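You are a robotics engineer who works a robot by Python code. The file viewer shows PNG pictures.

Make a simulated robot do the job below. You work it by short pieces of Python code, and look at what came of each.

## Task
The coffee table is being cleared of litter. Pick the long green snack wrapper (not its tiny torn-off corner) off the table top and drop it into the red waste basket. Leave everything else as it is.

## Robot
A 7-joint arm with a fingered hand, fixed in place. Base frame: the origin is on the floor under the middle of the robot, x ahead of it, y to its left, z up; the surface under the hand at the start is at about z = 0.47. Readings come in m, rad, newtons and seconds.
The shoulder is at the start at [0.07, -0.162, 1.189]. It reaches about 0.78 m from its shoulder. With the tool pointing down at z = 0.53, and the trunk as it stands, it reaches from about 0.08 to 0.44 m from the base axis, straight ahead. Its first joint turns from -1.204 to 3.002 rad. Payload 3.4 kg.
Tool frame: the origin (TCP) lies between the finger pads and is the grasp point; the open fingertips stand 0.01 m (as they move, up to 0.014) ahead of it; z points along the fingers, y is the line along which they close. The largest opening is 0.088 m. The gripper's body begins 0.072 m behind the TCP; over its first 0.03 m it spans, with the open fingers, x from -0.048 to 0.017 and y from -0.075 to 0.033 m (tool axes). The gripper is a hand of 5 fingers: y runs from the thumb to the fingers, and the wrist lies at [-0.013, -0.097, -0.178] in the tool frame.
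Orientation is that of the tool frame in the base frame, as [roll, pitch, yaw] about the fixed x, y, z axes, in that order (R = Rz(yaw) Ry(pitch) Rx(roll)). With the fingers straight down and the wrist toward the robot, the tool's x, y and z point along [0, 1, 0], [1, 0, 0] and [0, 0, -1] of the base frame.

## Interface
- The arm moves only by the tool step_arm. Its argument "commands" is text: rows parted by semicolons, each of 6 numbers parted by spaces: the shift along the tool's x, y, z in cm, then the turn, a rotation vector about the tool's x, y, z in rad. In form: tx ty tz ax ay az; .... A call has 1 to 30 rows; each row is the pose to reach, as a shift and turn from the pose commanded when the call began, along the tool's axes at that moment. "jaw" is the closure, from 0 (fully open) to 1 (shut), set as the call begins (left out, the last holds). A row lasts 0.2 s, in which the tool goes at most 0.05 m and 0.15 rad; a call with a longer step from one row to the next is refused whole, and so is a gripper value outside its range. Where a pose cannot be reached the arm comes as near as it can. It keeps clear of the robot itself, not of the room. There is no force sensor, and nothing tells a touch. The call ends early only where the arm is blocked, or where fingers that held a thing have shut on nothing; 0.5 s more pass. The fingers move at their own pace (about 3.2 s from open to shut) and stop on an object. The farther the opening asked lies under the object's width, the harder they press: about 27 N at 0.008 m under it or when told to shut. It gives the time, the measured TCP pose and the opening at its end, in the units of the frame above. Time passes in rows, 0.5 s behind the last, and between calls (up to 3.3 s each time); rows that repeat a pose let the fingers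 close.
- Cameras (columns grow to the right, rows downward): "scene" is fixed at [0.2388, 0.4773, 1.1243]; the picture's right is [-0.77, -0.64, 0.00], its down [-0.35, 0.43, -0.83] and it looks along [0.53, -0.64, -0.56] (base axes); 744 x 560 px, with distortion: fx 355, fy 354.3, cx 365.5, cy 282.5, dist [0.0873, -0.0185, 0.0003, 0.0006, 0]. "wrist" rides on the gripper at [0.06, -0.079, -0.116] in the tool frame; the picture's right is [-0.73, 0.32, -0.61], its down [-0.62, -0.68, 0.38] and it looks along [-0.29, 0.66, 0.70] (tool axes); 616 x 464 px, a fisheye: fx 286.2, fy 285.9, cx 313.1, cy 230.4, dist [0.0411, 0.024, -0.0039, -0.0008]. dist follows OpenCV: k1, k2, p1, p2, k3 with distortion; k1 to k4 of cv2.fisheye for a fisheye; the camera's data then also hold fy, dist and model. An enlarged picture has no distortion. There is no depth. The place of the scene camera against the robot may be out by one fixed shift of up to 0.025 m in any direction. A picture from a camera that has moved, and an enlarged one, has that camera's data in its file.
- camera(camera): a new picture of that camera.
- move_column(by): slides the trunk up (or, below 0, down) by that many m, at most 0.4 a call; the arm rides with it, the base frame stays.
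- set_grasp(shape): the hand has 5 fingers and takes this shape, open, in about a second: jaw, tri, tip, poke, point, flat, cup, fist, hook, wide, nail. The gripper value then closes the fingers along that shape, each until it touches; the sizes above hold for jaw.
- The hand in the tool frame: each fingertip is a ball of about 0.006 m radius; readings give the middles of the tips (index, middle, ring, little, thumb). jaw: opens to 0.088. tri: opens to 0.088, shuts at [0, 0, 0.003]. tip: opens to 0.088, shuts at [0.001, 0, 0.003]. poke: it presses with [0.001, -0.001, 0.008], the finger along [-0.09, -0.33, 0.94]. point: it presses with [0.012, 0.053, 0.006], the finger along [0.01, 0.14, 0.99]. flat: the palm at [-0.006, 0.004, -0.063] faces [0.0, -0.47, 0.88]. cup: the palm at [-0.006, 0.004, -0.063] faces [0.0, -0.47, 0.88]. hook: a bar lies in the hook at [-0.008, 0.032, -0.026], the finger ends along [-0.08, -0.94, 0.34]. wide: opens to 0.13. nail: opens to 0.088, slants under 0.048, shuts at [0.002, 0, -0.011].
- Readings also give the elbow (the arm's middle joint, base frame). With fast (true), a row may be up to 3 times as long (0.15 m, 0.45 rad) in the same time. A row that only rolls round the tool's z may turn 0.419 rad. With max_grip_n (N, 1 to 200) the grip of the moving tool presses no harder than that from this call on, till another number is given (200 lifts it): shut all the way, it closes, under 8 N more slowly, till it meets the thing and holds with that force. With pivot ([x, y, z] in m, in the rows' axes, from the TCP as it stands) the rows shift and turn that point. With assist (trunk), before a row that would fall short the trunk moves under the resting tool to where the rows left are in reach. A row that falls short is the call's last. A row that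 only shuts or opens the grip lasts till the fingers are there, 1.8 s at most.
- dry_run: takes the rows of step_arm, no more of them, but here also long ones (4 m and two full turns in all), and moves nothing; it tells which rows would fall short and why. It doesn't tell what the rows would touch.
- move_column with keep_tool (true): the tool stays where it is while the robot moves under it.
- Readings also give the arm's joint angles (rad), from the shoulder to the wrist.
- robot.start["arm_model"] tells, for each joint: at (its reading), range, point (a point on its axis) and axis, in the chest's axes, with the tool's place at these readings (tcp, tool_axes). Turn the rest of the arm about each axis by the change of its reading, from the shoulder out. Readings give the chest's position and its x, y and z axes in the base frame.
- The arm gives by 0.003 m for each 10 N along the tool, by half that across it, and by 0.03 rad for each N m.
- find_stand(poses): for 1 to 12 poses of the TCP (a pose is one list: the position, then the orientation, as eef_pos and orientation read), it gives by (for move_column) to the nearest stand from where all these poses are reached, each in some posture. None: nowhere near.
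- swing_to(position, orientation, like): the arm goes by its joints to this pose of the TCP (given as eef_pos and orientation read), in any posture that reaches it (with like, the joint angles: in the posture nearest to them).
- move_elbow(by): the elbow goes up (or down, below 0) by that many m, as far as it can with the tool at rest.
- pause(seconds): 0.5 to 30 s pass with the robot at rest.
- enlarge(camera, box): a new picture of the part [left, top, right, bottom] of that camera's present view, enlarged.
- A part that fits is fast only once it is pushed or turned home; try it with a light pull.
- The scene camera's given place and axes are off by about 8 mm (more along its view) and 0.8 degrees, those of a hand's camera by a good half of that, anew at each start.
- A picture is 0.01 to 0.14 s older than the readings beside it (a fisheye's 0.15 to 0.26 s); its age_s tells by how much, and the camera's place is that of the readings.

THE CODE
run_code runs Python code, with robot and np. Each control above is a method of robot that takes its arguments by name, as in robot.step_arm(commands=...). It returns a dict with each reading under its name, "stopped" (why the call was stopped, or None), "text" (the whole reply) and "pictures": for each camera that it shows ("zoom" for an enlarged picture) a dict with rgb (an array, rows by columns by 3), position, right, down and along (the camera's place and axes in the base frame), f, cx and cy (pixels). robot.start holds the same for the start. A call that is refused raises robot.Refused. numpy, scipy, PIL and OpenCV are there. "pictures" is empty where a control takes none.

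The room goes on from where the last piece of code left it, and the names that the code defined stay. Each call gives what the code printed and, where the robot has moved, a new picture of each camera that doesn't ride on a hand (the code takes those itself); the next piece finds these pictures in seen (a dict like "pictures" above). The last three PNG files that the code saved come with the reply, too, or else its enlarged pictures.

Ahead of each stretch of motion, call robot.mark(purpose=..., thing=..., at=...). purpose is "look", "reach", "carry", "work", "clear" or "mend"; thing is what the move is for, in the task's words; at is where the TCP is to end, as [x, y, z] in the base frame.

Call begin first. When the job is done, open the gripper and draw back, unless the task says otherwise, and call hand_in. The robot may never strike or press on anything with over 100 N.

Request:
begin()

```text
The code runs in /workdir/runs/start0.
clock: 0.0
eef_pos: [0.2375, -0.3285, 0.8758]
orientation: [3.142, -0.001, 1.572]
finger_gap: 0.0876
shape: jaw
fingertips: [[0.0053, 0.0496, 0.0021], [-0.0086, 0.0504, 0.0024], [-0.0227, 0.0501, 0.0], [-0.0355, 0.0478, -0.016], [0.0007, -0.0496, 0.0011]]
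joint angles: [-1.152, 0.754, 0.728, 2.513, 0.749, -0.902, 0.347]
elbow: [-0.1166, -0.3846, 1.0835]
trunk travel left (down, up): [-0.675, 0.265]
chest position: [-0.0013, -0.003, 1.1889]
chest axes: [[1.0, 0.0002, 0.0009], [-0.0002, 1.0, 0.0021], [-0.0009, -0.0021, 1.0]]
at 0 s; pictures: scene
```

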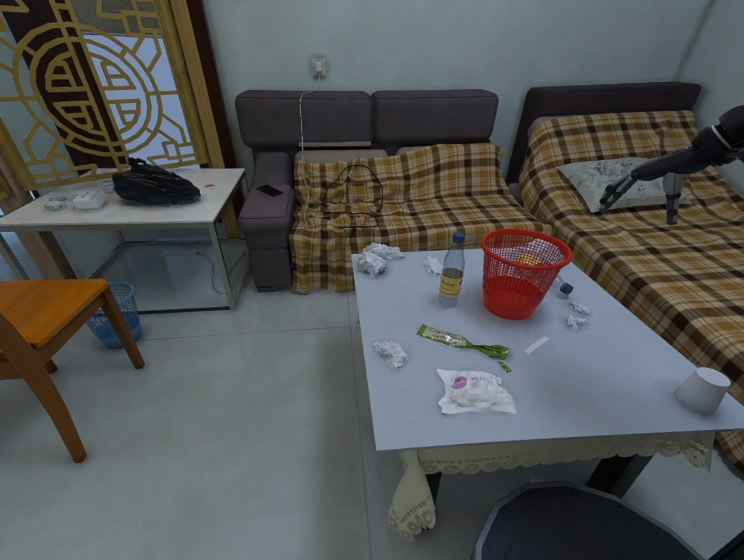

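```python
import numpy as np, cv2
from PIL import Image
s=robot.start
print(s.keys())
print({k:v for k,v in s.items() if k not in('pictures','text')})
p=s['pictures']['scene']
print({k:v for k,v in p.items() if k!='rgb'})
z=robot.enlarge(camera='scene',box=[405,290,545,395])
print(z['text'])
z1=z['pictures']['zoom']
print({k:v for k,v in z1.items() if k!='rgb'})
Image.fromarray(z1['rgb']).save('z1.png')
z=robot.enlarge(camera='scene',box=[410,200,610,350]); z2=z['pictures']['zoom']
Image.fromarray(z2['rgb']).save('z2.png')
w=robot.camera(camera='wrist'); w0=w['pictures']['wrist']
print({k:v for k,v in w0.items() if k!='rgb'})
Image.fromarray(w0['rgb']).save('w0.png')
```

```text
dict_keys(['stopped', 'text', 'clock', 'eef_pos', 'orientation', 'finger_gap', 'shape', 'fingertips', 'joint angles', 'elbow', 'trunk travel left (down, up)', 'chest position', 'chest axes', 'pictures', 'arm_model'])
{'stopped': None, 'clock': 0.0, 'eef_pos': [0.2375, -0.3285, 0.8758], 'orientation': [3.142, -0.001, 1.572], 'finger_gap': 0.0876, 'shape': 'jaw', 'fingertips': [[0.0053, 0.0496, 0.0021], [-0.0086, 0.0504, 0.0024], [-0.0227, 0.0501, 0.0], [-0.0355, 0.0478, -0.016], [0.0007, -0.0496, 0.0011]], 'joint angles': [-1.152, 0.754, 0.728, 2.513, 0.749, -0.902, 0.347], 'elbow': [-0.1166, -0.3846, 1.0835], 'trunk travel left (down, up)': [-0.675, 0.265], 'chest position': [-0.0013, -0.003, 1.1889], 'chest axes': [[1.0, 0.0002, 0.0009], [-0.0002, 1.0, 0.0021], [-0.0009, -0.0021, 1.0]], 'arm_model': {'at': [-1.15174, 0.75346, 0.72798, 2.5131, 0.74805, -0.90164, 0.34662], 'range': [[-1.15192, 2.96706], [-0.40143, 2.56563], [-2.56563, 2.56563], [0.03491, 2.51327], [-2.86234, 2.86234], [-1.41372, 1.41372], [-3.00197, 3.00197]], 'point': [[0.0711, -0.0926, 0.0001], [0.0711, -0.1591, 0.0003], [0.0093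, -0.2226, -0.027], [-0.1143, -0.3846, -0.1049], [-0.0285, -0.3849, -0.1258], [0.1422, -0.3373, -0.1353], [0.1753, -0.3374, -0.1792]], 'axis': [[0.0, -1.0, 0.0021], [-0.4061, 0.0019, 0.9138], [-0.6665, -0.6848, -0.2947], [0.1966, -0.5427, 0.8166], [0.9619, 0.268, -0.0535], [0.2733, -0.9393, 0.2076], [0.601, -0.0018, -0.7993]], 'slides': [False, False, False, False, False, False, False], 'tcp': [0.2389, -0.3252, -0.3132], 'tool_axes': [[-0.0018, 1.0, -0.0036], [1.0, 0.0018, -0.0011], [-0.0011, -0.0036, -1.0]]}}
{'position': array([0.2388, 0.4773, 1.1243]), 'right': array([-0.7712, -0.6366,  0.    ]), 'down': array([-0.3533,  0.428 , -0.8319]), 'along': array([ 0.5295, -0.6416, -0.555 ]), 'f': 355.0, 'cx': 365.5, 'cy': 282.5, 'fy': 354.3, 'dist': array([ 0.0873, -0.0185,  0.0003,  0.0006,  0.    ]), 'model': 'radial', 'age_s': 0.108}
5.41 times; it has an f, cx and cy of its own
{'position': array([0.2388, 0.4773, 1.1243]), 'right': array([-0.7712, -0.6366,  0.    ]), 'down': array([-0.3533,  0.428 , -0.8319]), 'along': array([ 0.5295, -0.6416, -0.555 ]), 'f': 1920.9, 'cx': -209.4, 'cy': -39.8, 'age_s': 0.108}
{'position': array([ 0.1573, -0.2685,  0.9917]), 'right': array([ 0.3234, -0.7254,  0.6077]), 'down': array([-0.6793, -0.625 , -0.3846]), 'along': array([ 0.6588, -0.2883, -0.6949]), 'f': 286.2, 'cx': 313.1, 'cy': 230.4, 'fy': 285.9, 'dist': array([ 0.0411,  0.024 , -0.0039, -0.0008]), 'model': 'fisheye', 'age_s': 0.255}
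at 0 s; pictures: z1.png, z2.png, w0.png
```

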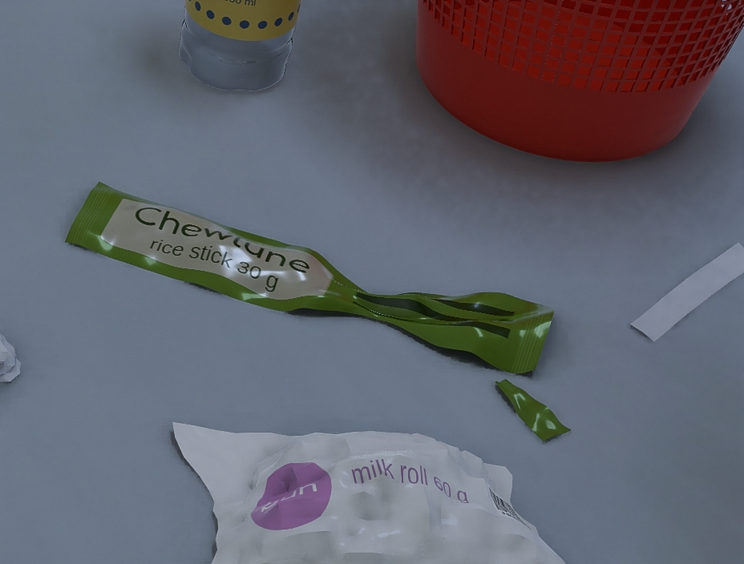

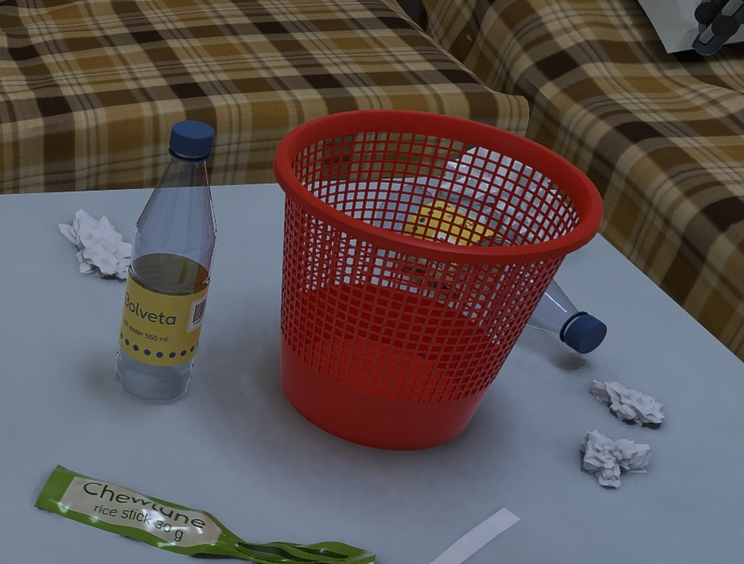

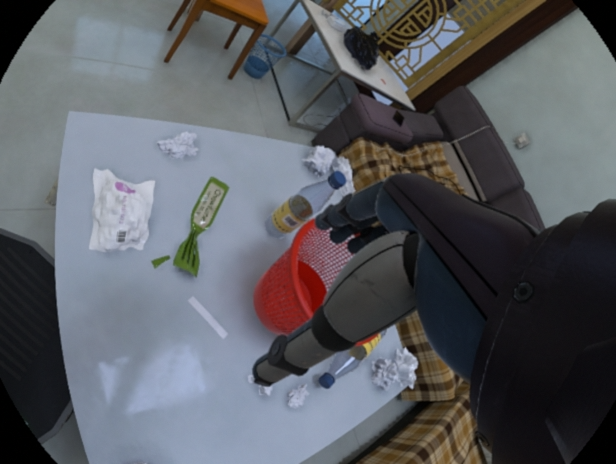

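```python
z=robot.enlarge(camera='wrist',box=[120,160,280,300]); wz=z['pictures']['zoom']
print(z['text'],{k:v for k,v in wz.items() if k!='rgb'},wz['rgb'].shape)
Image.fromarray(wz['rgb']).save('wz.png')
z=robot.enlarge(camera='scene',box=[455,325,520,380]); z3=z['pictures']['zoom']
print(z['text'],{k:v for k,v in z3.items() if k!='rgb'},z3['rgb'].shape)
Image.fromarray(z3['rgb']).save('z3.png')
z=robot.enlarge(camera='wrist',box=[220,150,420,370]); wz2=z['pictures']['zoom']
print(z['text'],{k:v for k,v in wz2.items() if k!='rgb'},wz2['rgb'].shape)
Image.fromarray(wz2['rgb']).save('wz2.png')
print({k:v for k,v in z2.items() if k!='rgb'})
```

```text
3.19 times; it has an f, cx and cy of its own {'position': array([ 0.1573, -0.2685,  0.9917]), 'right': array([ 0.3234, -0.7254,  0.6077]), 'down': array([-0.6793, -0.625 , -0.3846]), 'along': array([ 0.6588, -0.2883, -0.6949]), 'f': 911.9, 'cx': 721.8, 'cy': 309.4, 'age_s': 0.255} (616, 616, 3)
10.32 times; it has an f, cx and cy of its own {'position': array([0.2388, 0.4773, 1.1243]), 'right': array([-0.7712, -0.6366,  0.    ]), 'down': array([-0.3533,  0.428 , -0.8319]), 'along': array([ 0.5295, -0.6416, -0.555 ]), 'f': 3662.9, 'cx': -867.6, 'cy': -431.6, 'age_s': 0.108} (564, 744, 3)
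2.54 times; it has an f, cx and cy of its own {'position': array([ 0.1573, -0.2685,  0.9917]), 'right': array([ 0.3234, -0.7254,  0.6077]), 'down': array([-0.6793, -0.625 , -0.3846]), 'along': array([ 0.6588, -0.2883, -0.6949]), 'f': 726.4, 'cx': 286.7, 'cy': 217.9, 'age_s': 0.255} (616, 616, 3)
{'position': array([0.2388, 0.4773, 1.1243]), 'right': array([-0.7712, -0.6366,  0.    ]), 'down': array([-0.3533,  0.428 , -0.8319]), 'along': array([ 0.5295, -0.6416, -0.555 ]), 'f': 1340.7, 'cx': -157.1, 'cy': 310.2, 'age_s': 0.108}
at 0 s; pictures: wz.png, z3.png, wz2.png
```

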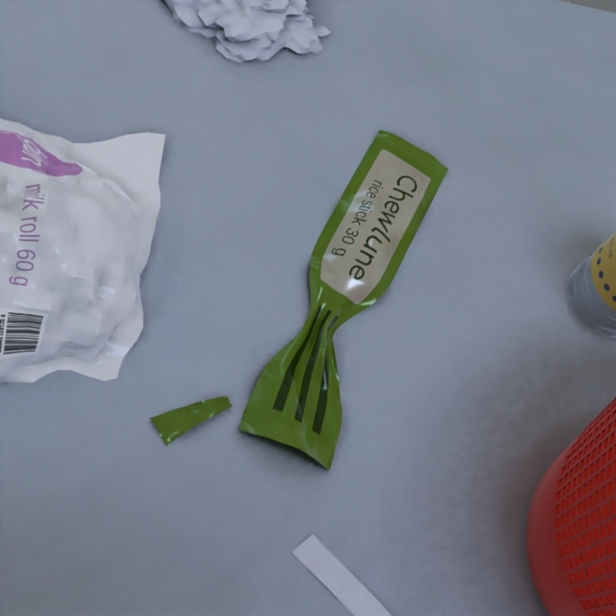

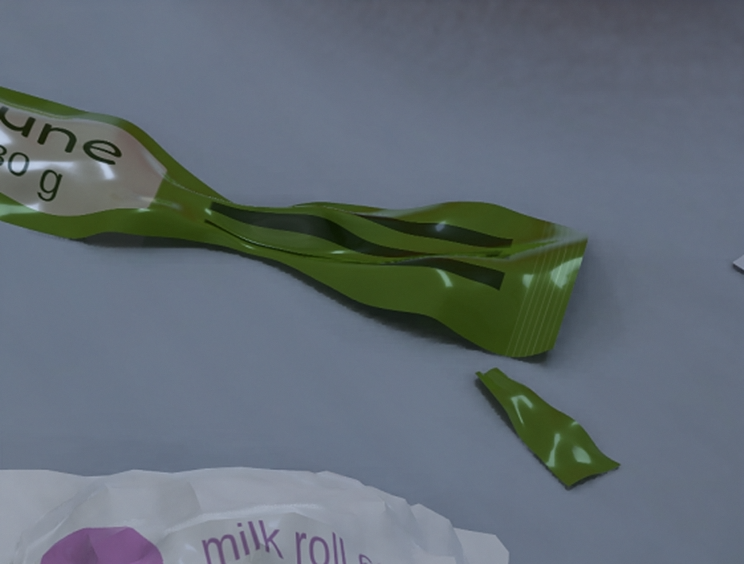

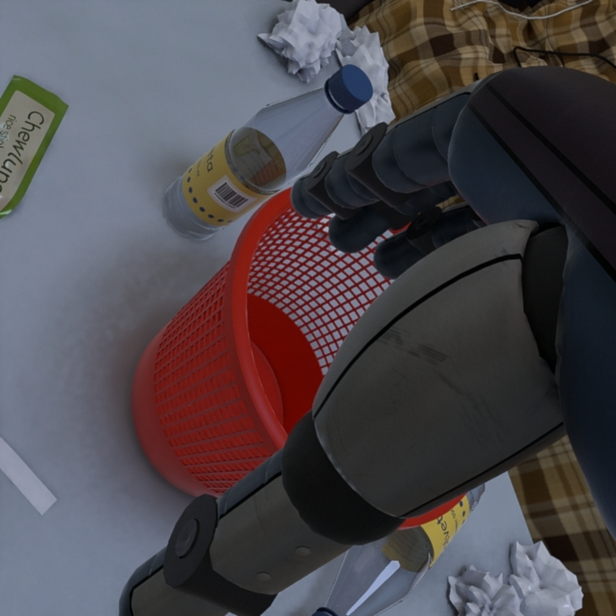

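```python
def ray(c,uv):
    u,v=uv
    if 'dist' in c and c.get('model'):
        K=np.array([[c['f'],0,c['cx']],[0,c['fy'],c['cy']],[0,0,1.]])
        pt=np.array([[[u,v]]],float)
        if c['model']=='fisheye': x,y=cv2.fisheye.undistortPoints(pt,K,np.array(c['dist'],float))[0,0]
        else: x,y=cv2.undistortPoints(pt,K,np.array(c['dist'],float))[0,0]
    else:
        x=(u-c['cx'])/c['f']; y=(v-c['cy'])/c['f']
    d=np.array(c['right'])*x+np.array(c['down'])*y+np.array(c['along'])
    return np.array(c['position'],float),d/np.linalg.norm(d)
def onz(c,uv,z):
    o,d=ray(c,uv); return o+d*(z-o[2])/d[2]
def tri(*obs):
    A=np.zeros((3,3));b=np.zeros(3);rs=[ray(c,uv) for c,uv in obs]
    for o,d in rs:
        M=np.eye(3)-np.outer(d,d);A+=M;b+=M@o
    P=np.linalg.solve(A,b)
    return P,[np.round((np.eye(3)-np.outer(d,d))@(o-P),4) for o,d in rs]
def proj(c,P):
    q=np.array(P)-c['position']; x,y,z=q@c['right'],q@c['down'],q@c['along']
    if c.get('model'):
        K=np.array([[c['f'],0,c['cx']],[0,c['fy'],c['cy']],[0,0,1.]])
        X=np.array([[[x,y,z]]],float)
        if c['model']=='fisheye': return cv2.fisheye.projectPoints(X,np.zeros(3),np.zeros(3),K,np.array(c['dist'],float))[0][0,0]
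        return cv2.projectPoints(X,np.zeros(3),np.zeros(3),K,np.array(c['dist'],float))[0][0,0]
    return np.array([c['cx']+c['f']*x/z,c['cy']+c['f']*y/z])
np.set_printoptions(precision=4,suppress=True)
pairs={'A(near left end)':((66,241),(380,130)),'B(far left end)':((100,182),(448,168)),'C(far right end)':((554,311),(329,469)),'D':((531,373),(240,429)),
'strip1':((631,324),(313,535)),'strip2':((654,341),(293,552)),'corner1':((571,430),(166,444)),'corner2':((545,441),(151,419)),'corner3':((497,382),(228,397)),
'milk':((173,423),(165,134)),'neck':((357,300),(320,316)),'stripe':((508,333),(277,409)),'stripe3':((514,313),(316,433))}
for k,(a,b) in pairs.items():
    P,r=tri((z1,a),(wz,b)); print(k,P,r[0],'| on .47',onz(z1,a,.47),onz(wz,b,.47))
print('cap',tri((z2,(192,134)),(wz2,(354,84))))
```

```text
A(near left end) [ 0.6052 -0.1993  0.4365] [ 0.0049 -0.0011  0.0038] | on .47 [ 0.594  -0.1709  0.47  ] [ 0.5707 -0.2029  0.47  ]
B(far left end) [ 0.6173 -0.2515  0.4368] [ 0.0044 -0.001   0.0036] | on .47 [ 0.6051 -0.2209  0.47  ] [ 0.5829 -0.2516  0.47  ]
C(far right end) [ 0.3852 -0.3165  0.4327] [ 0.0079 -0.0012  0.0032] | on .47 [ 0.3855 -0.2784  0.47  ] [ 0.3614 -0.3119  0.47  ]
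D [ 0.3755 -0.263   0.4363] [ 0.0092 -0.0013  0.0034] | on .47 [ 0.3782 -0.2316  0.47  ] [ 0.3524 -0.2621  0.47  ]
strip1 [ 0.3501 -0.3322  0.4324] [ 0.0097 -0.0014  0.0033] | on .47 [ 0.3538 -0.2932  0.47  ] [ 0.3271 -0.3263  0.47  ]
strip2 [ 0.3369 -0.3289  0.4314] [ 0.01   -0.0014  0.0031] | on .47 [ 0.3413 -0.2888  0.47  ] [ 0.3143 -0.3232  0.47  ]
corner1 [ 0.3464 -0.2392  0.437 ] [ 0.0095 -0.0013  0.003 ] | on .47 [ 0.3508 -0.209   0.47  ] [ 0.3253 -0.2399  0.47  ]
corner2 [ 0.3532 -0.2247  0.437 ] [ 0.0095 -0.0013  0.0031] | on .47 [ 0.3573 -0.1952  0.47  ] [ 0.3316 -0.2263  0.47  ]
corner3 [ 0.3862 -0.2464  0.4368] [ 0.0087 -0.0013  0.0034] | on .47 [ 0.3881 -0.2161  0.47  ] [ 0.3631 -0.2466  0.47  ]
milk [ 0.4926 -0.1171  0.4444] [ 0.0066 -0.0012  0.0036] | on .47 [ 0.4907 -0.0989  0.47  ] [ 0.4686 -0.124   0.47  ]
neck [ 0.463  -0.2545  0.4363] [ 0.009  -0.0015  0.0047] | on .47 [ 0.4621 -0.2249  0.47  ] [ 0.4336 -0.254   0.47  ]
stripe [ 0.3929 -0.2713  0.4459] [ 0.0087 -0.0013  0.0036] | on .47 [ 0.3967 -0.2499  0.47  ] [ 0.3728 -0.2699  0.47  ]
stripe3 [ 0.3984 -0.2975  0.4362] [ 0.0088 -0.0014  0.0037] | on .47 [ 0.3998 -0.2648  0.47  ] [ 0.3741 -0.2942  0.47  ]
cap (array([ 0.6221, -0.4058,  0.6681]), [array([ 0.0003, -0.0001,  0.0004]), array([-0.0003,  0.0001, -0.0004])])
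at 0 s; pictures: none, as the robot has not moved
```

```python
z=robot.enlarge(camera='scene',box=[585,110,744,235]); z4=z['pictures']['zoom']
im=z4['rgb'].copy()
from scipy.spatial.transform import Rotation as Rot
def Rof(r): return Rot.from_euler('xyz',r['orientation']).as_matrix()
R0=Rof(s);P0=np.array(s['eef_pos'])
for t in s['fingertips']:
    P=P0+R0@np.array(t); uv=proj(z4,P); print(P,uv,proj(w0,P),proj(wz2,P))
    cv2.circle(im,tuple(int(round(a)) for a in uv),3,(0,255,0),-1)
Image.fromarray(im).save('z4.png')
im=cv2.resize(w0['rgb'],None,fx=2,fy=2,interpolation=cv2.INTER_CUBIC)
for t in s['fingertips']:
    P=P0+R0@np.array(t); uv=proj(w0,P)*2+.5
    cv2.circle(im,tuple(int(round(a)) for a in uv),3,(0,255,0),-1)
Image.fromarray(im).save('w0b.png')
z=robot.enlarge(camera='scene',box=[340,200,744,500]); z5=z['pictures']['zoom']
Image.fromarray(z5['rgb']).save('z5.png')
```

```text
[ 0.2871 -0.3231  0.8737] [227.1493 403.2429] [328.5245 216.956 ] [325.9072 183.6911]
[ 0.2879 -0.337   0.8734] [230.9676 393.9637] [343.5127 229.8272] [364.1457 216.4398]
[ 0.2876 -0.3511  0.8758] [240.2644 379.2175] [360.2902 241.8889] [407.4883 247.3379]
[ 0.2853 -0.364   0.8917] [267.0718 335.2166] [390.1324 247.5441] [486.6442 262.4456]
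[ 0.1879 -0.3279  0.8747] [528.722  458.6249] [272.4949 367.5266] [175.597  593.4971]
at 0 s; pictures: z4.png, w0b.png, z5.png
```

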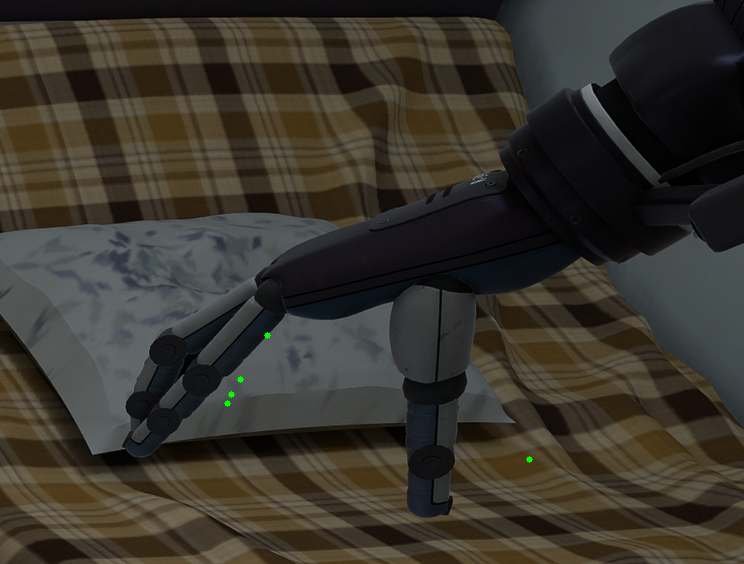

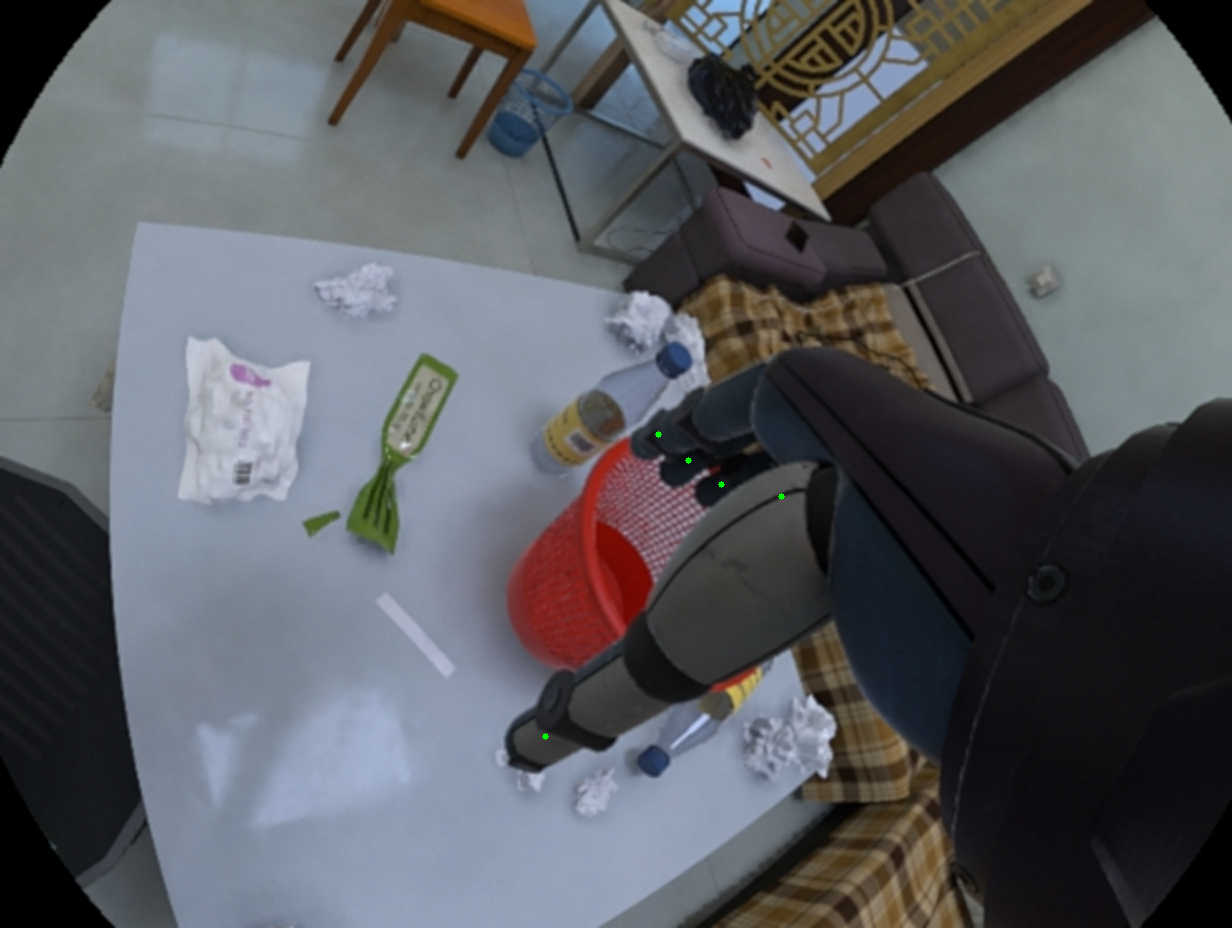

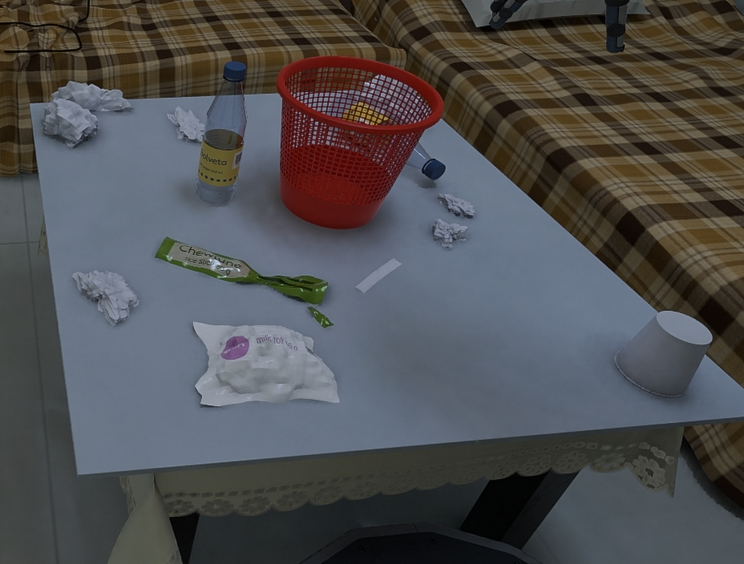

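```python
from scipy.optimize import least_squares
sc0=s['pictures']['scene']
def adjS(c,x):
    c=dict(c);R=Rot.from_rotvec(x[3:6]).as_matrix()
    c['position']=np.array(c['position'])+x[:3]
    for k in('right','down','along'): c[k]=R@np.array(c[k])
    return c
def adjW(c,x):
    c=dict(c);M=np.stack([c['right'],c['down'],c['along']],1)
    c['position']=np.array(c['position'])+M@x[:3]
    M=M@Rot.from_rotvec(x[3:6]).as_matrix()
    c['right'],c['down'],c['along']=M.T
    return c
h=lambda u,v:((u-.5)/2,(v-.5)/2)
obs={k:[('S',z1,a,2.),('W',wz,b,1.5)] for k,(a,b) in pairs.items() if k!='neck'}
obs['cap']=[('S',z2,(192,132),2.),('W',wz2,(355,82),2.)]
obs['tcorner']=[('S',z5,(78,474),1.5),('W',w0,h(139,222),1.)]
obs['socket']=[('S',sc0,(318.5,67),1.5),('W',w0,h(1043,280),1.5)]
obs['phone']=[('S',sc0,(269,190),1.),('W',w0,h(797,235),1.)]
obs['red']=[('S',sc0,(209.5,185.5),1.),('W',w0,h(766,162),1.)]
obs['leg1']=[('S',sc0,(79,461),1.5),('W',w0,h(332,123),1.5)]
obs['leg2']=[('S',sc0,(139,368),1.5),('W',w0,h(460,156),1.5)]
obs['strip3']=[('S',z2,(504,507),2),('W',wz2,(57,500),2)]
obs['strip4']=[('S',z2,(520,519),2),('W',wz2,(42,515),2)]
known=[(P0+R0@np.array(s['fingertips'][4]),[('S',z4,(428,499),5.)]),(P0+R0@np.array(s['fingertips'][0]),[('S',z4,(140,443),5.)])]
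flat=['strip1','strip2','strip3','strip4','tcorner']
def BA(zprior=(0.47,0.01)):
    names=list(obs)
    X0=[tri(*[(o[1],o[2]) for o in obs[n]])[0] for n in names]
    def res(x):
        r=[x[:3]/.018,x[3:6]/.012,x[6:9]/.004,x[9:12]/.006,[(x[12]-zprior[0])/zprior[1]]]
        def e(P,os):
            for t,c,uv,sg in os:
                cc=adjS(c,x[:6]) if t=='S' else adjW(c,x[6:12])
                r.append((proj(cc,P)-uv)/sg)
        for i,n in enumerate(names):
            P=x[13+3*i:16+3*i]; e(P,obs[n])
            if n in flat: r.append([(P[2]-x[12])/.0015])
        for P,os in known: e(P,os)
        return np.concatenate(r)
    sol=least_squares(res,np.concatenate([np.zeros(12),[.47],np.ravel(X0)]),loss='soft_l1',x_scale=.01)
    x=sol.x; cov=np.linalg.inv(sol.jac.T@sol.jac); sd=np.sqrt(np.diag(cov))
    print('cost',sol.cost,'S',x[:6],'W',x[6:12],'z',x[12],sd[12])
    pts={n:x[13+3*i:16+3*i] for i,n in enumerate(names)}
    for i,n in enumerate(names): print(n,pts[n],sd[13+3*i:16+3*i])
    return x,pts
x,pts=BA((.47,1.))
x,pts=BA((.47,.005))
```

```text
cost 3.6336417717170413 S [-0.0148 -0.0132  0.0177 -0.001   0.009  -0.0078] W [ 0.0022 -0.0008 -0.0015  0.0027  0.0014  0.0008] z 0.4704595861450824 0.01011361740242098
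A(near left end) [ 0.5762 -0.2026  0.4698] [0.0082 0.0055 0.0104]
B(far left end) [ 0.5864 -0.2518  0.4719] [0.0084 0.0058 0.0104]
C(far right end) [ 0.3633 -0.3124  0.4714] [0.0043 0.0059 0.0102]
D [ 0.3548 -0.2625  0.4723] [0.0041 0.0053 0.0099]
strip1 [ 0.3297 -0.3271  0.4709] [0.0038 0.006  0.0101]
strip2 [ 0.3171 -0.3238  0.4703] [0.0036 0.0059 0.0101]
corner1 [ 0.3274 -0.2402  0.4719] [0.0037 0.0051 0.0098]
corner2 [ 0.3341 -0.2266  0.4713] [0.0038 0.0051 0.0098]
corner3 [ 0.3653 -0.247   0.4722] [0.0042 0.0052 0.0099]
milk [ 0.4698 -0.1246  0.4748] [0.0061 0.0052 0.01  ]
stripe [ 0.3712 -0.2703  0.4821] [0.0043 0.0054 0.0097]
stripe3 [ 0.3761 -0.2946  0.4738] [0.0044 0.0057 0.01  ]
cap [ 0.585  -0.3941  0.7   ] [0.0079 0.0069 0.006 ]
tcorner [0.459  0.132  0.4702] [0.0065 0.008  0.0102]
socket [ 2.0789 -1.3648  0.9869] [0.0646 0.0468 0.0148]
phone [ 1.8011 -0.6654  0.4746] [0.0464 0.02   0.0184]
red [ 2.0319 -0.4683  0.4943] [0.0538 0.0171 0.0187]
leg1 [ 1.3611  0.5121 -0.0165] [0.0375 0.0203 0.0328]
leg2 [ 1.6257  0.2241 -0.0161] [0.0466 0.0151 0.034 ]
strip3 [ 0.3074 -0.4217  0.4707] [0.0037 0.0075 0.0102]
strip4 [ 0.2944 -0.4175  0.4703] [0.0036 0.0074 0.0102]
cost 3.63447012903471 S [-0.0149 -0.0128  0.0179 -0.0009  0.009  -0.0077] W [ 0.0023 -0.0007 -0.0015  0.0026  0.0014  0.0008] z 0.47009014805245253 0.004482131807619892
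A(near left end) [ 0.5764 -0.2027  0.4694] [0.0051 0.0054 0.0051]
B(far left end) [ 0.5866 -0.2519  0.4715] [0.0052 0.0054 0.0052]
C(far right end) [ 0.3634 -0.3125  0.4711] [0.0035 0.005  0.005 ]
D [ 0.3549 -0.2626  0.472 ] [0.0034 0.0049 0.0047]
strip1 [ 0.3298 -0.3272  0.4705] [0.0033 0.005  0.0046]
strip2 [ 0.3172 -0.324   0.4699] [0.0032 0.0049 0.0046]
corner1 [ 0.3275 -0.2403  0.4715] [0.0032 0.0048 0.0047]
corner2 [ 0.3342 -0.2266  0.4709] [0.0033 0.0048 0.0047]
corner3 [ 0.3654 -0.247   0.4718] [0.0034 0.0049 0.0047]
milk [ 0.4699 -0.1246  0.4745] [0.0042 0.0052 0.0048]
stripe [ 0.3713 -0.2704  0.4818] [0.0034 0.0049 0.0046]
stripe3 [ 0.3762 -0.2948  0.4734] [0.0035 0.005  0.0048]
cap [ 0.5853 -0.3942  0.6998] [0.0047 0.0054 0.0038]
tcorner [0.4592 0.1322 0.4698] [0.005  0.0067 0.0047]
socket [ 2.0804 -1.3659  0.9869] [0.0528 0.0397 0.0148]
phone [ 1.8025 -0.6658  0.4742] [0.0318 0.0161 0.0146]
red [ 2.0335 -0.4687  0.4938] [0.0367 0.0152 0.0152]
leg1 [ 1.3622  0.5127 -0.0174] [0.0263 0.0147 0.0231]
leg2 [ 1.627   0.2244 -0.0171] [0.0332 0.0132 0.0248]
strip3 [ 0.3075 -0.4219  0.4703] [0.0034 0.0055 0.0047]
strip4 [ 0.2945 -0.4177  0.4699] [0.0033 0.0054 0.0047]
at 0 s; pictures: none, as the robot has not moved
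```

```python
xS=x[:6].copy();xW=x[6:12].copy()
S=lambda c:adjS(c,xS); W=lambda c:adjW(c,xW)
rimS=[(274,165),(290,135),(330,115),(380,109),(440,114),(500,130),(560,158),(595,190),(603,215),(585,238),(540,252),(480,256),(420,250),(360,232),(310,205),(283,183)]
rimW=[(290,189),(255,213),(234,250),(224,300),(226,350),(238,400),(262,445),(420,525),(450,510)]
botS=[(281,385),(300,415),(340,438),(400,450),(440,445),(466,428)]
botW=[(131,400),(137,440),(160,473),(190,494)]
def f(p):
    r=[]
    for c,L in((S(z2),rimS),(W(wz2),rimW)):
        for uv in L: r.append(np.linalg.norm(onz(c,uv,p[2])[:2]-p[:2])-p[3])
    for c,L in((S(z2),botS),(W(wz2),botW)):
        for uv in L: r.append(np.linalg.norm(onz(c,uv,.472)[:2]-p[:2])-p[4])
    return r
so=least_squares(f,[.45,-.47,.68,.12,.08]);print(so.x,so.fun)
basket=so.x
def top(c,z,x0=.30,x1=.62,y0=-.35,y1=-.17,sc=3000):
    xs=np.arange(x0,x1,1/sc);ys=np.arange(y1,y0,-1/sc)
    X,Y=np.meshgrid(xs,ys);Q=np.stack([X,Y,np.full_like(X,z)],-1)-c['position']
    zz=Q@c['along'];u=c['cx']+c['f']*(Q@c['right'])/zz;v=c['cy']+c['f']*(Q@c['down'])/zz
    im=cv2.remap(c['rgb'],u.astype('f4'),v.astype('f4'),cv2.INTER_CUBIC)
    im=np.clip(im*1.5,0,255).astype('u1')
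    for a in np.arange(np.ceil(x0*50)/50,x1,.02):
        for b in np.arange(np.ceil(y0*50)/50,y1,.02):
            cv2.circle(im,(int((a-x0)*sc),int((y1-b)*sc)),1,(255,255,0),-1)
        cv2.putText(im,'%.2f'%a,(int((a-x0)*sc)-14,12),0,.4,(255,255,0))
    for b in np.arange(np.ceil(y0*50)/50,y1,.02): cv2.putText(im,'%.2f'%b,(0,int((y1-b)*sc)+4),0,.4,(255,255,0))
    return im
Image.fromarray(np.vstack([top(S(z1),.471),top(W(wz),.471)])).save('top.png')
```

```text
[ 0.4345 -0.4944  0.6726  0.1142  0.0736] [ 0.0015 -0.0026 -0.      0.0021  0.0021 -0.0009 -0.0022 -0.0023 -0.0011
 -0.002  -0.0041 -0.0029 -0.     -0.0001 -0.001   0.0015 -0.003  -0.0009
  0.0004  0.0018  0.0035  0.0051  0.0043  0.0001  0.0008 -0.      0.001
  0.0003 -0.0007 -0.0003  0.0011 -0.0019  0.0001 -0.0005  0.0011]
at 0 s; pictures: top.png
```

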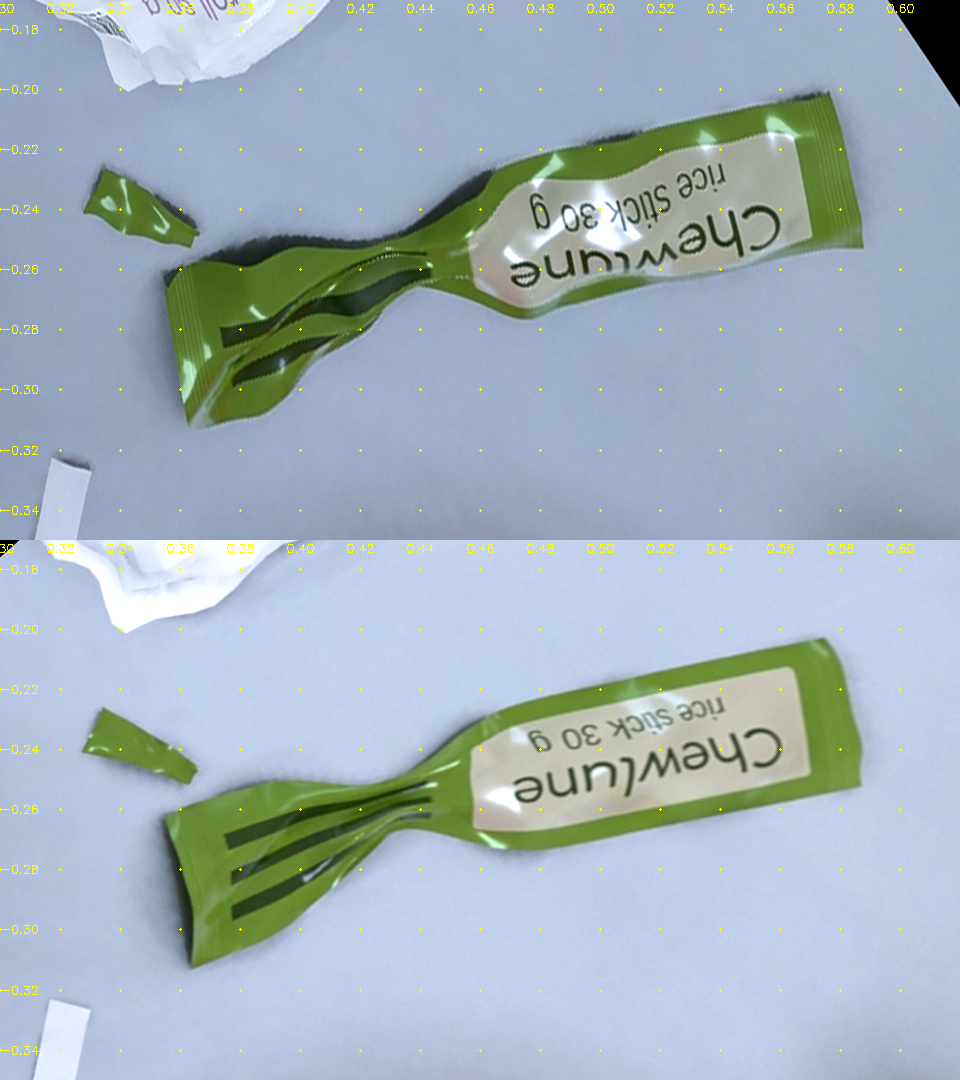

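```python
from scipy.spatial.transform import Slerp
def Rdown(yaw): return Rot.from_euler('xyz',[np.pi,0,yaw]).as_matrix()
cmdP=P0.copy();cmdR=R0.copy()
def rows(poses,P=None,R=None):
    P=cmdP if P is None else P;R=cmdR if R is None else R
    return '; '.join(' '.join('%.4f'%v for v in np.r_[R.T@(p-P)*100,Rot.from_matrix(R.T@r).as_rotvec()]) for p,r in poses)
def ease(n):
    t=np.arange(1,n+1)/n; return .5*t+.5*(.5-.5*np.cos(np.pi*t))
def line(Pa,Ra,Pb,Rb,n):
    sl=Slerp([0,1],Rot.from_matrix([Ra,Rb]))
    return [(Pa+(np.array(Pb)-Pa)*t,sl(min(t,1)).as_matrix()) for t in ease(n)]
def go(poses,**k):
    global cmdP,cmdR,last
    last=robot.step_arm(commands=rows(poses),**k)
    if last['stopped']: cmdP=np.array(last['eef_pos']);cmdR=Rof(last)
    else: cmdP,cmdR=np.array(poses[-1][0]),poses[-1][1]
    print(last['text']);return last
Rg=Rdown(np.radians(16)); G=np.array([.435,-.258,.465])
Rd=Rg@Rot.from_rotvec([0,np.radians(62),0]).as_matrix(); print(Rd)
D=np.array([.42,-.498,.745])
eul=lambda R:list(Rot.from_matrix(R).as_euler('xyz'))
print(robot.find_stand(poses=[list(G)+eul(Rg),list(D)+eul(Rd)])['text'])
for dz in(.12,.16,.2):
    up=np.array([0,0,dz])
    path=line(P0,R0,G+up+[0,0,.09],Rg,12)+[(G+up,Rg),(G+up+[0,0,.12],Rg)]+line(G+up+[0,0,.12],Rg,D+up,Rd,8)
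    print(dz,robot.dry_run(commands=rows(path))['text'])
```

```text
[[ 0.4513  0.2756  0.8487]
 [ 0.1294 -0.9613  0.2434]
 [ 0.8829  0.     -0.4695]]
by: -0.4
0.12 every row is in reach
fingertips at the last pose, as now bent (base frame): [[0.438, -0.543, 0.868], [0.433, -0.546, 0.855], [0.424, -0.548, 0.844], [0.404, -0.552, 0.84], [0.408, -0.449, 0.864]]
0.16 would fall short: row 6, 20 (row 6: joint 6 at its end (1 is at the shoulder); short by 0.005 m and 0.017 rad; another posture of the arm reaches the last pose; with assist the robot looks for a place from which the rows are in reach)
fingertips at the last pose, as now bent (base frame): [[0.438, -0.543, 0.908], [0.433, -0.546, 0.895], [0.424, -0.548, 0.884], [0.404, -0.552, 0.88], [0.408, -0.449, 0.904]]
0.2 would fall short: row 6 (row 6: joint 6 at its end (1 is at the shoulder); short by 0.005 m and 0.035 rad; another posture of the arm reaches the last pose; with assist the robot looks for a place from which the rows are in reach)
fingertips at the last pose, as now bent (base frame): [[0.438, -0.543, 0.948], [0.433, -0.546, 0.935], [0.424, -0.548, 0.924], [0.404, -0.552, 0.92], [0.408, -0.449, 0.944]]
at 0 s; pictures: scene
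```

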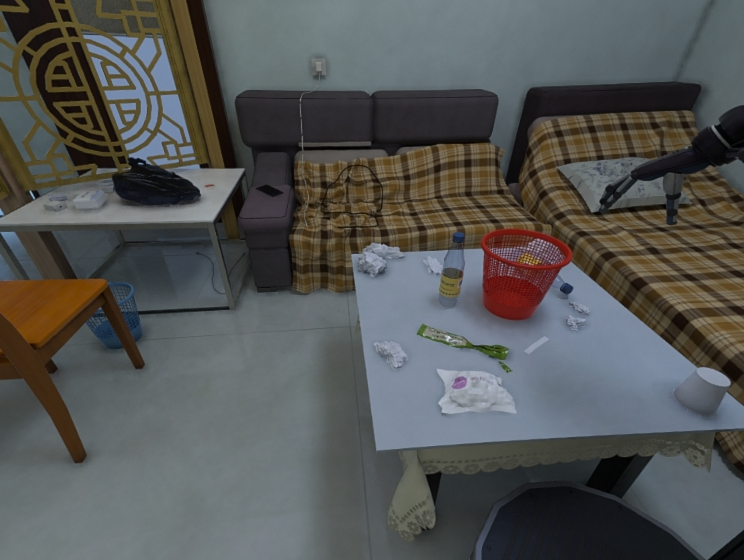

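```python
def bez(C,t):
    C=[np.array(c,float) for c in C]
    while len(C)>1: C=[a+(b-a)*t for a,b in zip(C[:-1],C[1:])]
    return C[0]
for dz in(.12,.13,.14):
    up=np.array([0,0,dz])
    path=line(P0,R0,G+up+[0,0,.06],Rg,13)+[(G+up+[0.005,0,-.015],Rg),(G+up+[0,0,.05],Rg)]
    sl=Slerp([0,1],Rot.from_matrix([Rg,Rd]))
    path+=[(bez([G+[0,0,.05],G+[0,0,.27],D+[0,.12,.06],D],t)+up,sl(min(t,1)).as_matrix()) for t in ease(14)]
    print(dz,robot.dry_run(commands=rows(path))['text'].split('\n')[0])
```

```text
0.12 every row is in reach
0.13 every row is in reach
0.14 every row is in reach
at 0 s; pictures: scene
```

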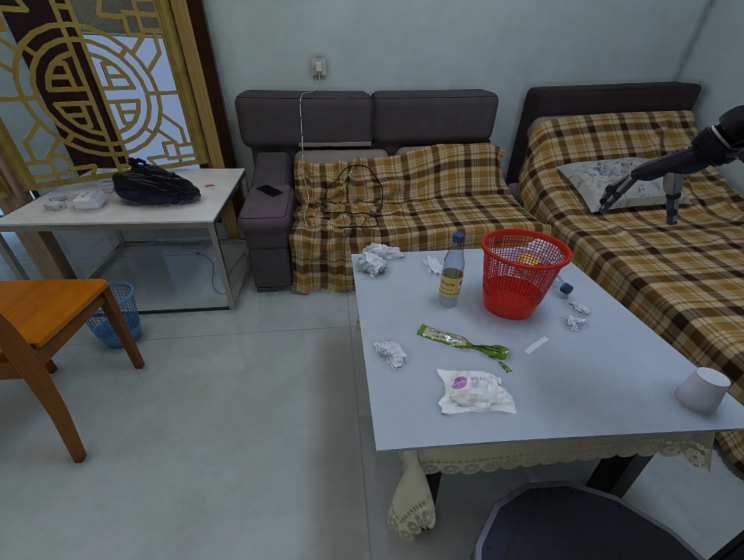

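```python
robot.mark(purpose='reach',thing='long green snack wrapper',at=[.435,-.258,.47])
r=robot.set_grasp(shape='nail');print(r['text'])
r1=go(line(cmdP,cmdR,G+[0,0,.19],Rg,13),jaw=.65)
w1=robot.camera(camera='wrist')['pictures']['wrist']
Image.fromarray(w1['rgb']).save('w1.png')
```

```text
clock: 0.9
eef_pos: [0.2373, -0.3289, 0.8757]
orientation: [3.14, -0.003, 1.572]
finger_gap: 0.0879
shape: nail
fingertips: [[0.0014, 0.0492, 0.0024], [-0.0072, -0.0028, -0.0361], [-0.0212, -0.0051, -0.0421], [-0.0314, -0.0075, -0.0472], [0.0007, -0.0496, 0.0011]]
joint angles: [-1.154, 0.752, 0.73, 2.512, 0.75, -0.899, 0.344]
elbow: [-0.117, -0.3881, 1.0802]
trunk travel left (down, up): [-0.675, 0.265]
chest position: [-0.0013, -0.0029, 1.1889]
chest axes: [[1.0, 0.0, 0.0009], [0.0, 1.0, 0.0021], [-0.0009, -0.0021, 1.0]]
clock: 4.0
eef_pos: [0.4352, -0.2576, 0.6552]
orientation: [-3.138, -0.001, 0.281]
finger_gap: 0.0312
shape: nail
fingertips: [[0.0006, 0.0214, -0.0107], [-0.0072, -0.0032, -0.0404], [-0.021, -0.0068, -0.0476], [-0.0313, -0.0065, -0.0517], [0.0006, -0.0217, -0.0115]]
joint angles: [0.136, -0.017, 0.047, 1.34, -0.658, -1.304, 1.368]
elbow: [0.1402, -0.1582, 0.8857]
joints allow a turn about the tool's z of: [0.524, -1.745]
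trunk travel left (down, up): [-0.675, 0.265]
chest position: [0.0009, -0.0027, 1.1875]
chest axes: [[1.0, 0.0, -0.0002], [0.0, 1.0, 0.0013], [0.0002, -0.0013, 1.0]]
at 4 s; pictures: scene, w1.png
```

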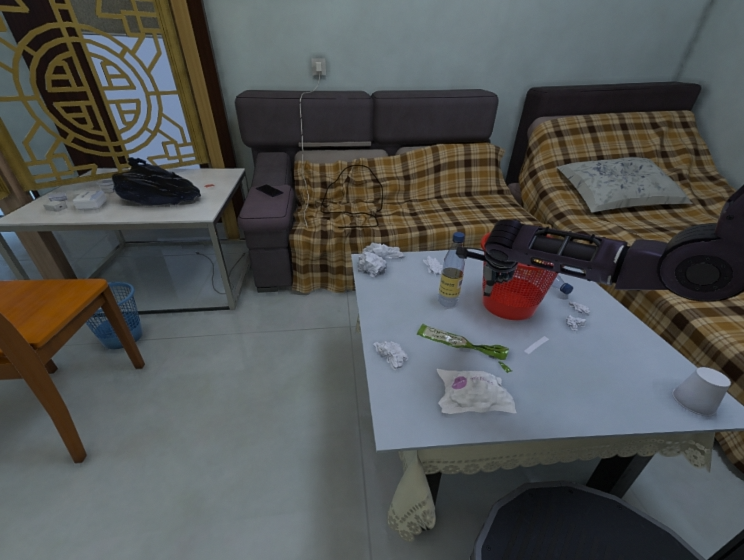

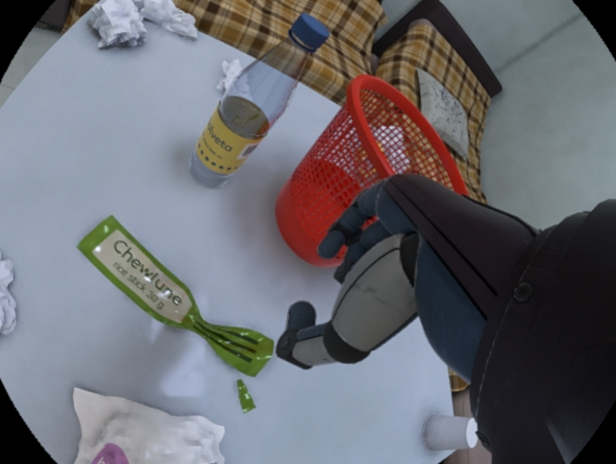

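```python
wz3=robot.enlarge(camera='wrist',box=[140,270,300,425])['pictures']['zoom']
Image.fromarray(wz3['rgb']).save('wz3.png')
wz4=robot.enlarge(camera='wrist',box=[65,200,210,340])['pictures']['zoom']
Image.fromarray(wz4['rgb']).save('wz4.png')
z6=robot.enlarge(camera='scene',box=[450,230,560,315])['pictures']['zoom']
Image.fromarray(np.clip(z6['rgb']*1.6,0,255).astype('u1')).save('z6.png')
for n,P in pts.items(): print(n,proj(W(wz3),P),proj(W(wz4),P),proj(W(w1),P))
for t in r1['fingertips']:
    P=np.array(r1['eef_pos'])+Rof(r1)@np.array(t);print(P,proj(S(z6),P),proj(W(wz3),P),proj(W(w1),P))
```

```text
A(near left end) [-187.0096  -62.1959] [110.4597 209.5475] [ 77.3801 245.0935]
B(far left end) [ -18.3901 -171.7373] [271.1595 105.151 ] [112.5194 213.2721]
C(far right end) [535.9836 208.6808] [799.4951 467.7015] [274.7335 337.9048]
D [466.4796 334.1419] [733.2557 587.2699] [254.0732 373.6117]
strip1 [607.4058 242.2827] [867.5628 499.7252] [298.5788 348.5773]
strip2 [620.9946 271.2642] [880.5133 527.3455] [303.1592 357.2252]
corner1 [472.6814 451.0052] [739.1661 698.6443] [258.0853 404.4909]
corner2 [431.2336 476.9502] [699.6651 723.3707] [246.2205 410.0385]
corner3 [415.939  351.4863] [685.0888 603.7997] [238.8192 377.3753]
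milk [-285.136   500.6402] [ 16.9422 745.948 ] [ 76.8338 385.456 ]
stripe [464.1854 280.3678] [731.0691 536.0215] [252.4379 358.3494]
stripe3 [489.4974 218.6306] [755.1924 477.184 ] [259.6385 340.423 ]
cap [ 650.5467 -816.0386] [ 908.6774 -508.8885] [312.9064  22.7392]
tcorner [-724959.7652  588478.8971] [-690620.8769  561107.8052] [-91.3871 558.1636]
socket [  288.2514 -3014.8456] [  563.3985 -2604.421 ] [ 261.8226 -178.9311]
phone [ -755.7512 -2349.5708] [ -431.5689 -1970.3931] [  98.7893 -109.6953]
red [-2473.4126 -4207.9097] [-2068.5545 -3741.4488] [  34.865  -133.7206]
leg1 [52444.1869  2576.0016] [50269.653   2723.8331] [827.4135 257.0892]
leg2 [-6592.2785 -2306.1784] [-5993.9639 -1929.0388] [-144.8942   91.9688]
strip3 [738.2655 125.016 ] [992.2762 387.9663] [342.6886 311.7125]
strip4 [749.6618 150.9186] [1003.1372  412.6523] [346.3615 319.9674]
[ 0.4417 -0.278   0.6658] [273.425  342.7601] [689.8895 -68.402 ] [326.5873 246.4531]
[ 0.4274 -0.2567  0.6956] [304.8707 312.5158] [806.7866  12.3232] [366.5055 273.8868]
[ 0.4131 -0.2571  0.7028] [349.799  308.9677] [901.6438  72.3062] [397.1328 293.0144]
[ 0.4033 -0.2602  0.7069] [384.0955 305.0501] [969.4056 103.2093] [417.8647 302.0026]
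[ 0.4298 -0.2366  0.6668] [258.2096 403.5999] [614.5119 126.9393] [300.6053 312.5396]
at 4 s; pictures: wz3.png, wz4.png, z6.png
```

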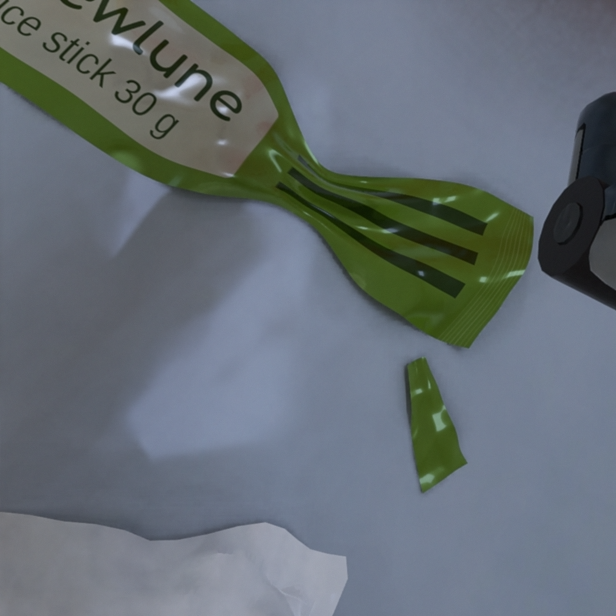

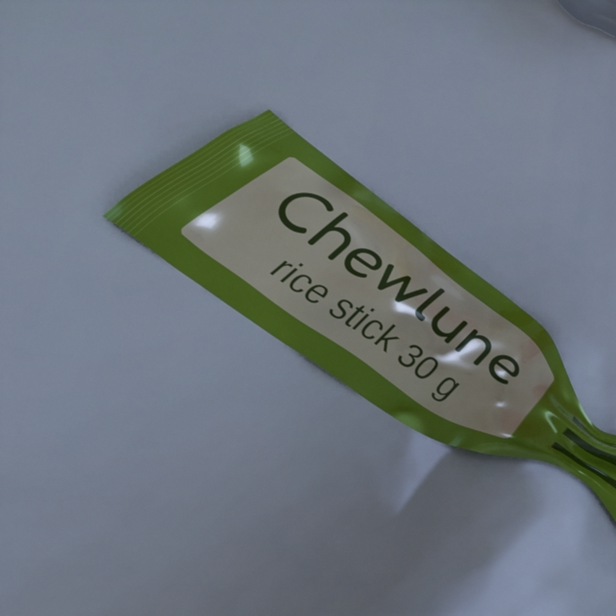

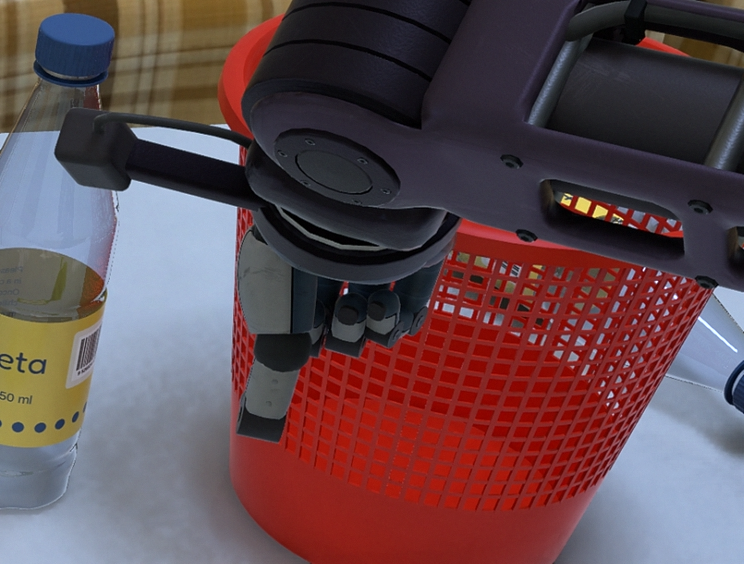

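```python
add={'A(near left end)':(wz4,(104,215)),'B(far left end)':(wz4,(269,110)),'C(far right end)':(wz3,(533,217)),'D':(wz3,(468,347)),'corner1':(wz3,(466,462)),'corner2':(wz3,(423,492)),'corner3':(wz3,(407,364)),'stripe':(wz3,(460,290)),'stripe3':(wz3,(485,229))}
for k,(c,uv) in add.items(): obs[k].append(('W',c,uv,2.5))
obs['milk'].append(('W',w1,(74.5,388),1.))
obs['cap'].append(('W',w1,(313,24),1.5))
obs['n1']=[('W',wz,(324,304),1.5),('W',wz3,(279,185),2.5),('S',z3,(206,221),4)]
obs['n2']=[('W',wz,(330,310),1.5),('W',wz3,(290,171),2.5),('S',z3,(212,206),4)]
obs['l1']=[('W',wz,(320,277),1.5),('W',wz3,(233,178),2.5),('S',z3,(150,208),4)]
obs['l2']=[('W',wz,(358,305),1.5),('W',wz3,(279,118),2.5),('S',z3,(165,177),6)]
x,pts=BA((.47,.01)); xS=x[:6].copy();xW=x[6:12].copy()
Image.fromarray(np.vstack([np.hstack([top(c,.474,.39,.49,-.30,-.21,5000) for c in(W(wz),W(wz3),S(z3))])])).save('top.png')
```

```text
cost 12.246095604962754 S [-0.0143 -0.0061  0.0174 -0.0039  0.0067 -0.0092] W [ 0.0009 -0.0025 -0.0036  0.006   0.0021 -0.0003] z 0.47095050196651117 0.003159190452587874
A(near left end) [ 0.5782 -0.1996  0.4708] [0.0021 0.0017 0.0039]
B(far left end) [ 0.588  -0.249   0.4733] [0.0021 0.0018 0.0041]
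C(far right end) [ 0.3647 -0.3095  0.4717] [0.0012 0.0012 0.0033]
D [ 0.3554 -0.2594  0.4739] [0.0013 0.0012 0.0032]
strip1 [ 0.331  -0.3242  0.4713] [0.0012 0.0013 0.0032]
strip2 [ 0.3184 -0.321   0.4707] [0.0012 0.0013 0.0031]
corner1 [ 0.3289 -0.2371  0.4714] [0.0014 0.0013 0.0031]
corner2 [ 0.3354 -0.2229  0.4713] [0.0014 0.0014 0.0031]
corner3 [ 0.3669 -0.2434  0.4721] [0.0014 0.0013 0.0032]
milk [ 0.4716 -0.1208  0.4751] [0.002  0.0017 0.0034]
stripe [ 0.3727 -0.2672  0.4823] [0.0012 0.0012 0.0031]
stripe3 [ 0.3775 -0.2914  0.4742] [0.0012 0.0012 0.0033]
cap [ 0.5863 -0.3907  0.7019] [0.002  0.0022 0.0027]
tcorner [0.4605 0.1366 0.4707] [0.0037 0.0033 0.0035]
socket [ 2.067  -1.35    0.9957] [0.0473 0.0369 0.0111]
phone [ 1.7937 -0.6566  0.4839] [0.0263 0.0143 0.0126]
red [ 2.0221 -0.46    0.5041] [0.0308 0.0135 0.0128]
leg1 [ 1.3567  0.514  -0.0071] [0.0229 0.0103 0.0217]
leg2 [ 1.6192  0.2276 -0.0053] [0.0287 0.0094 0.023 ]
strip3 [ 0.3087 -0.4192  0.4713] [0.0015 0.0019 0.0034]
strip4 [ 0.2956 -0.4149  0.4708] [0.0014 0.0019 0.0033]
n1 [ 0.4423 -0.2477  0.4764] [0.0014 0.0013 0.0036]
n2 [ 0.443  -0.253   0.4759] [0.0014 0.0013 0.0034]
l1 [ 0.4536 -0.2371  0.4811] [0.0015 0.0014 0.0035]
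l2 [ 0.4593 -0.2628  0.4708] [0.0015 0.0014 0.0037]
at 4 s; pictures: top.png
```

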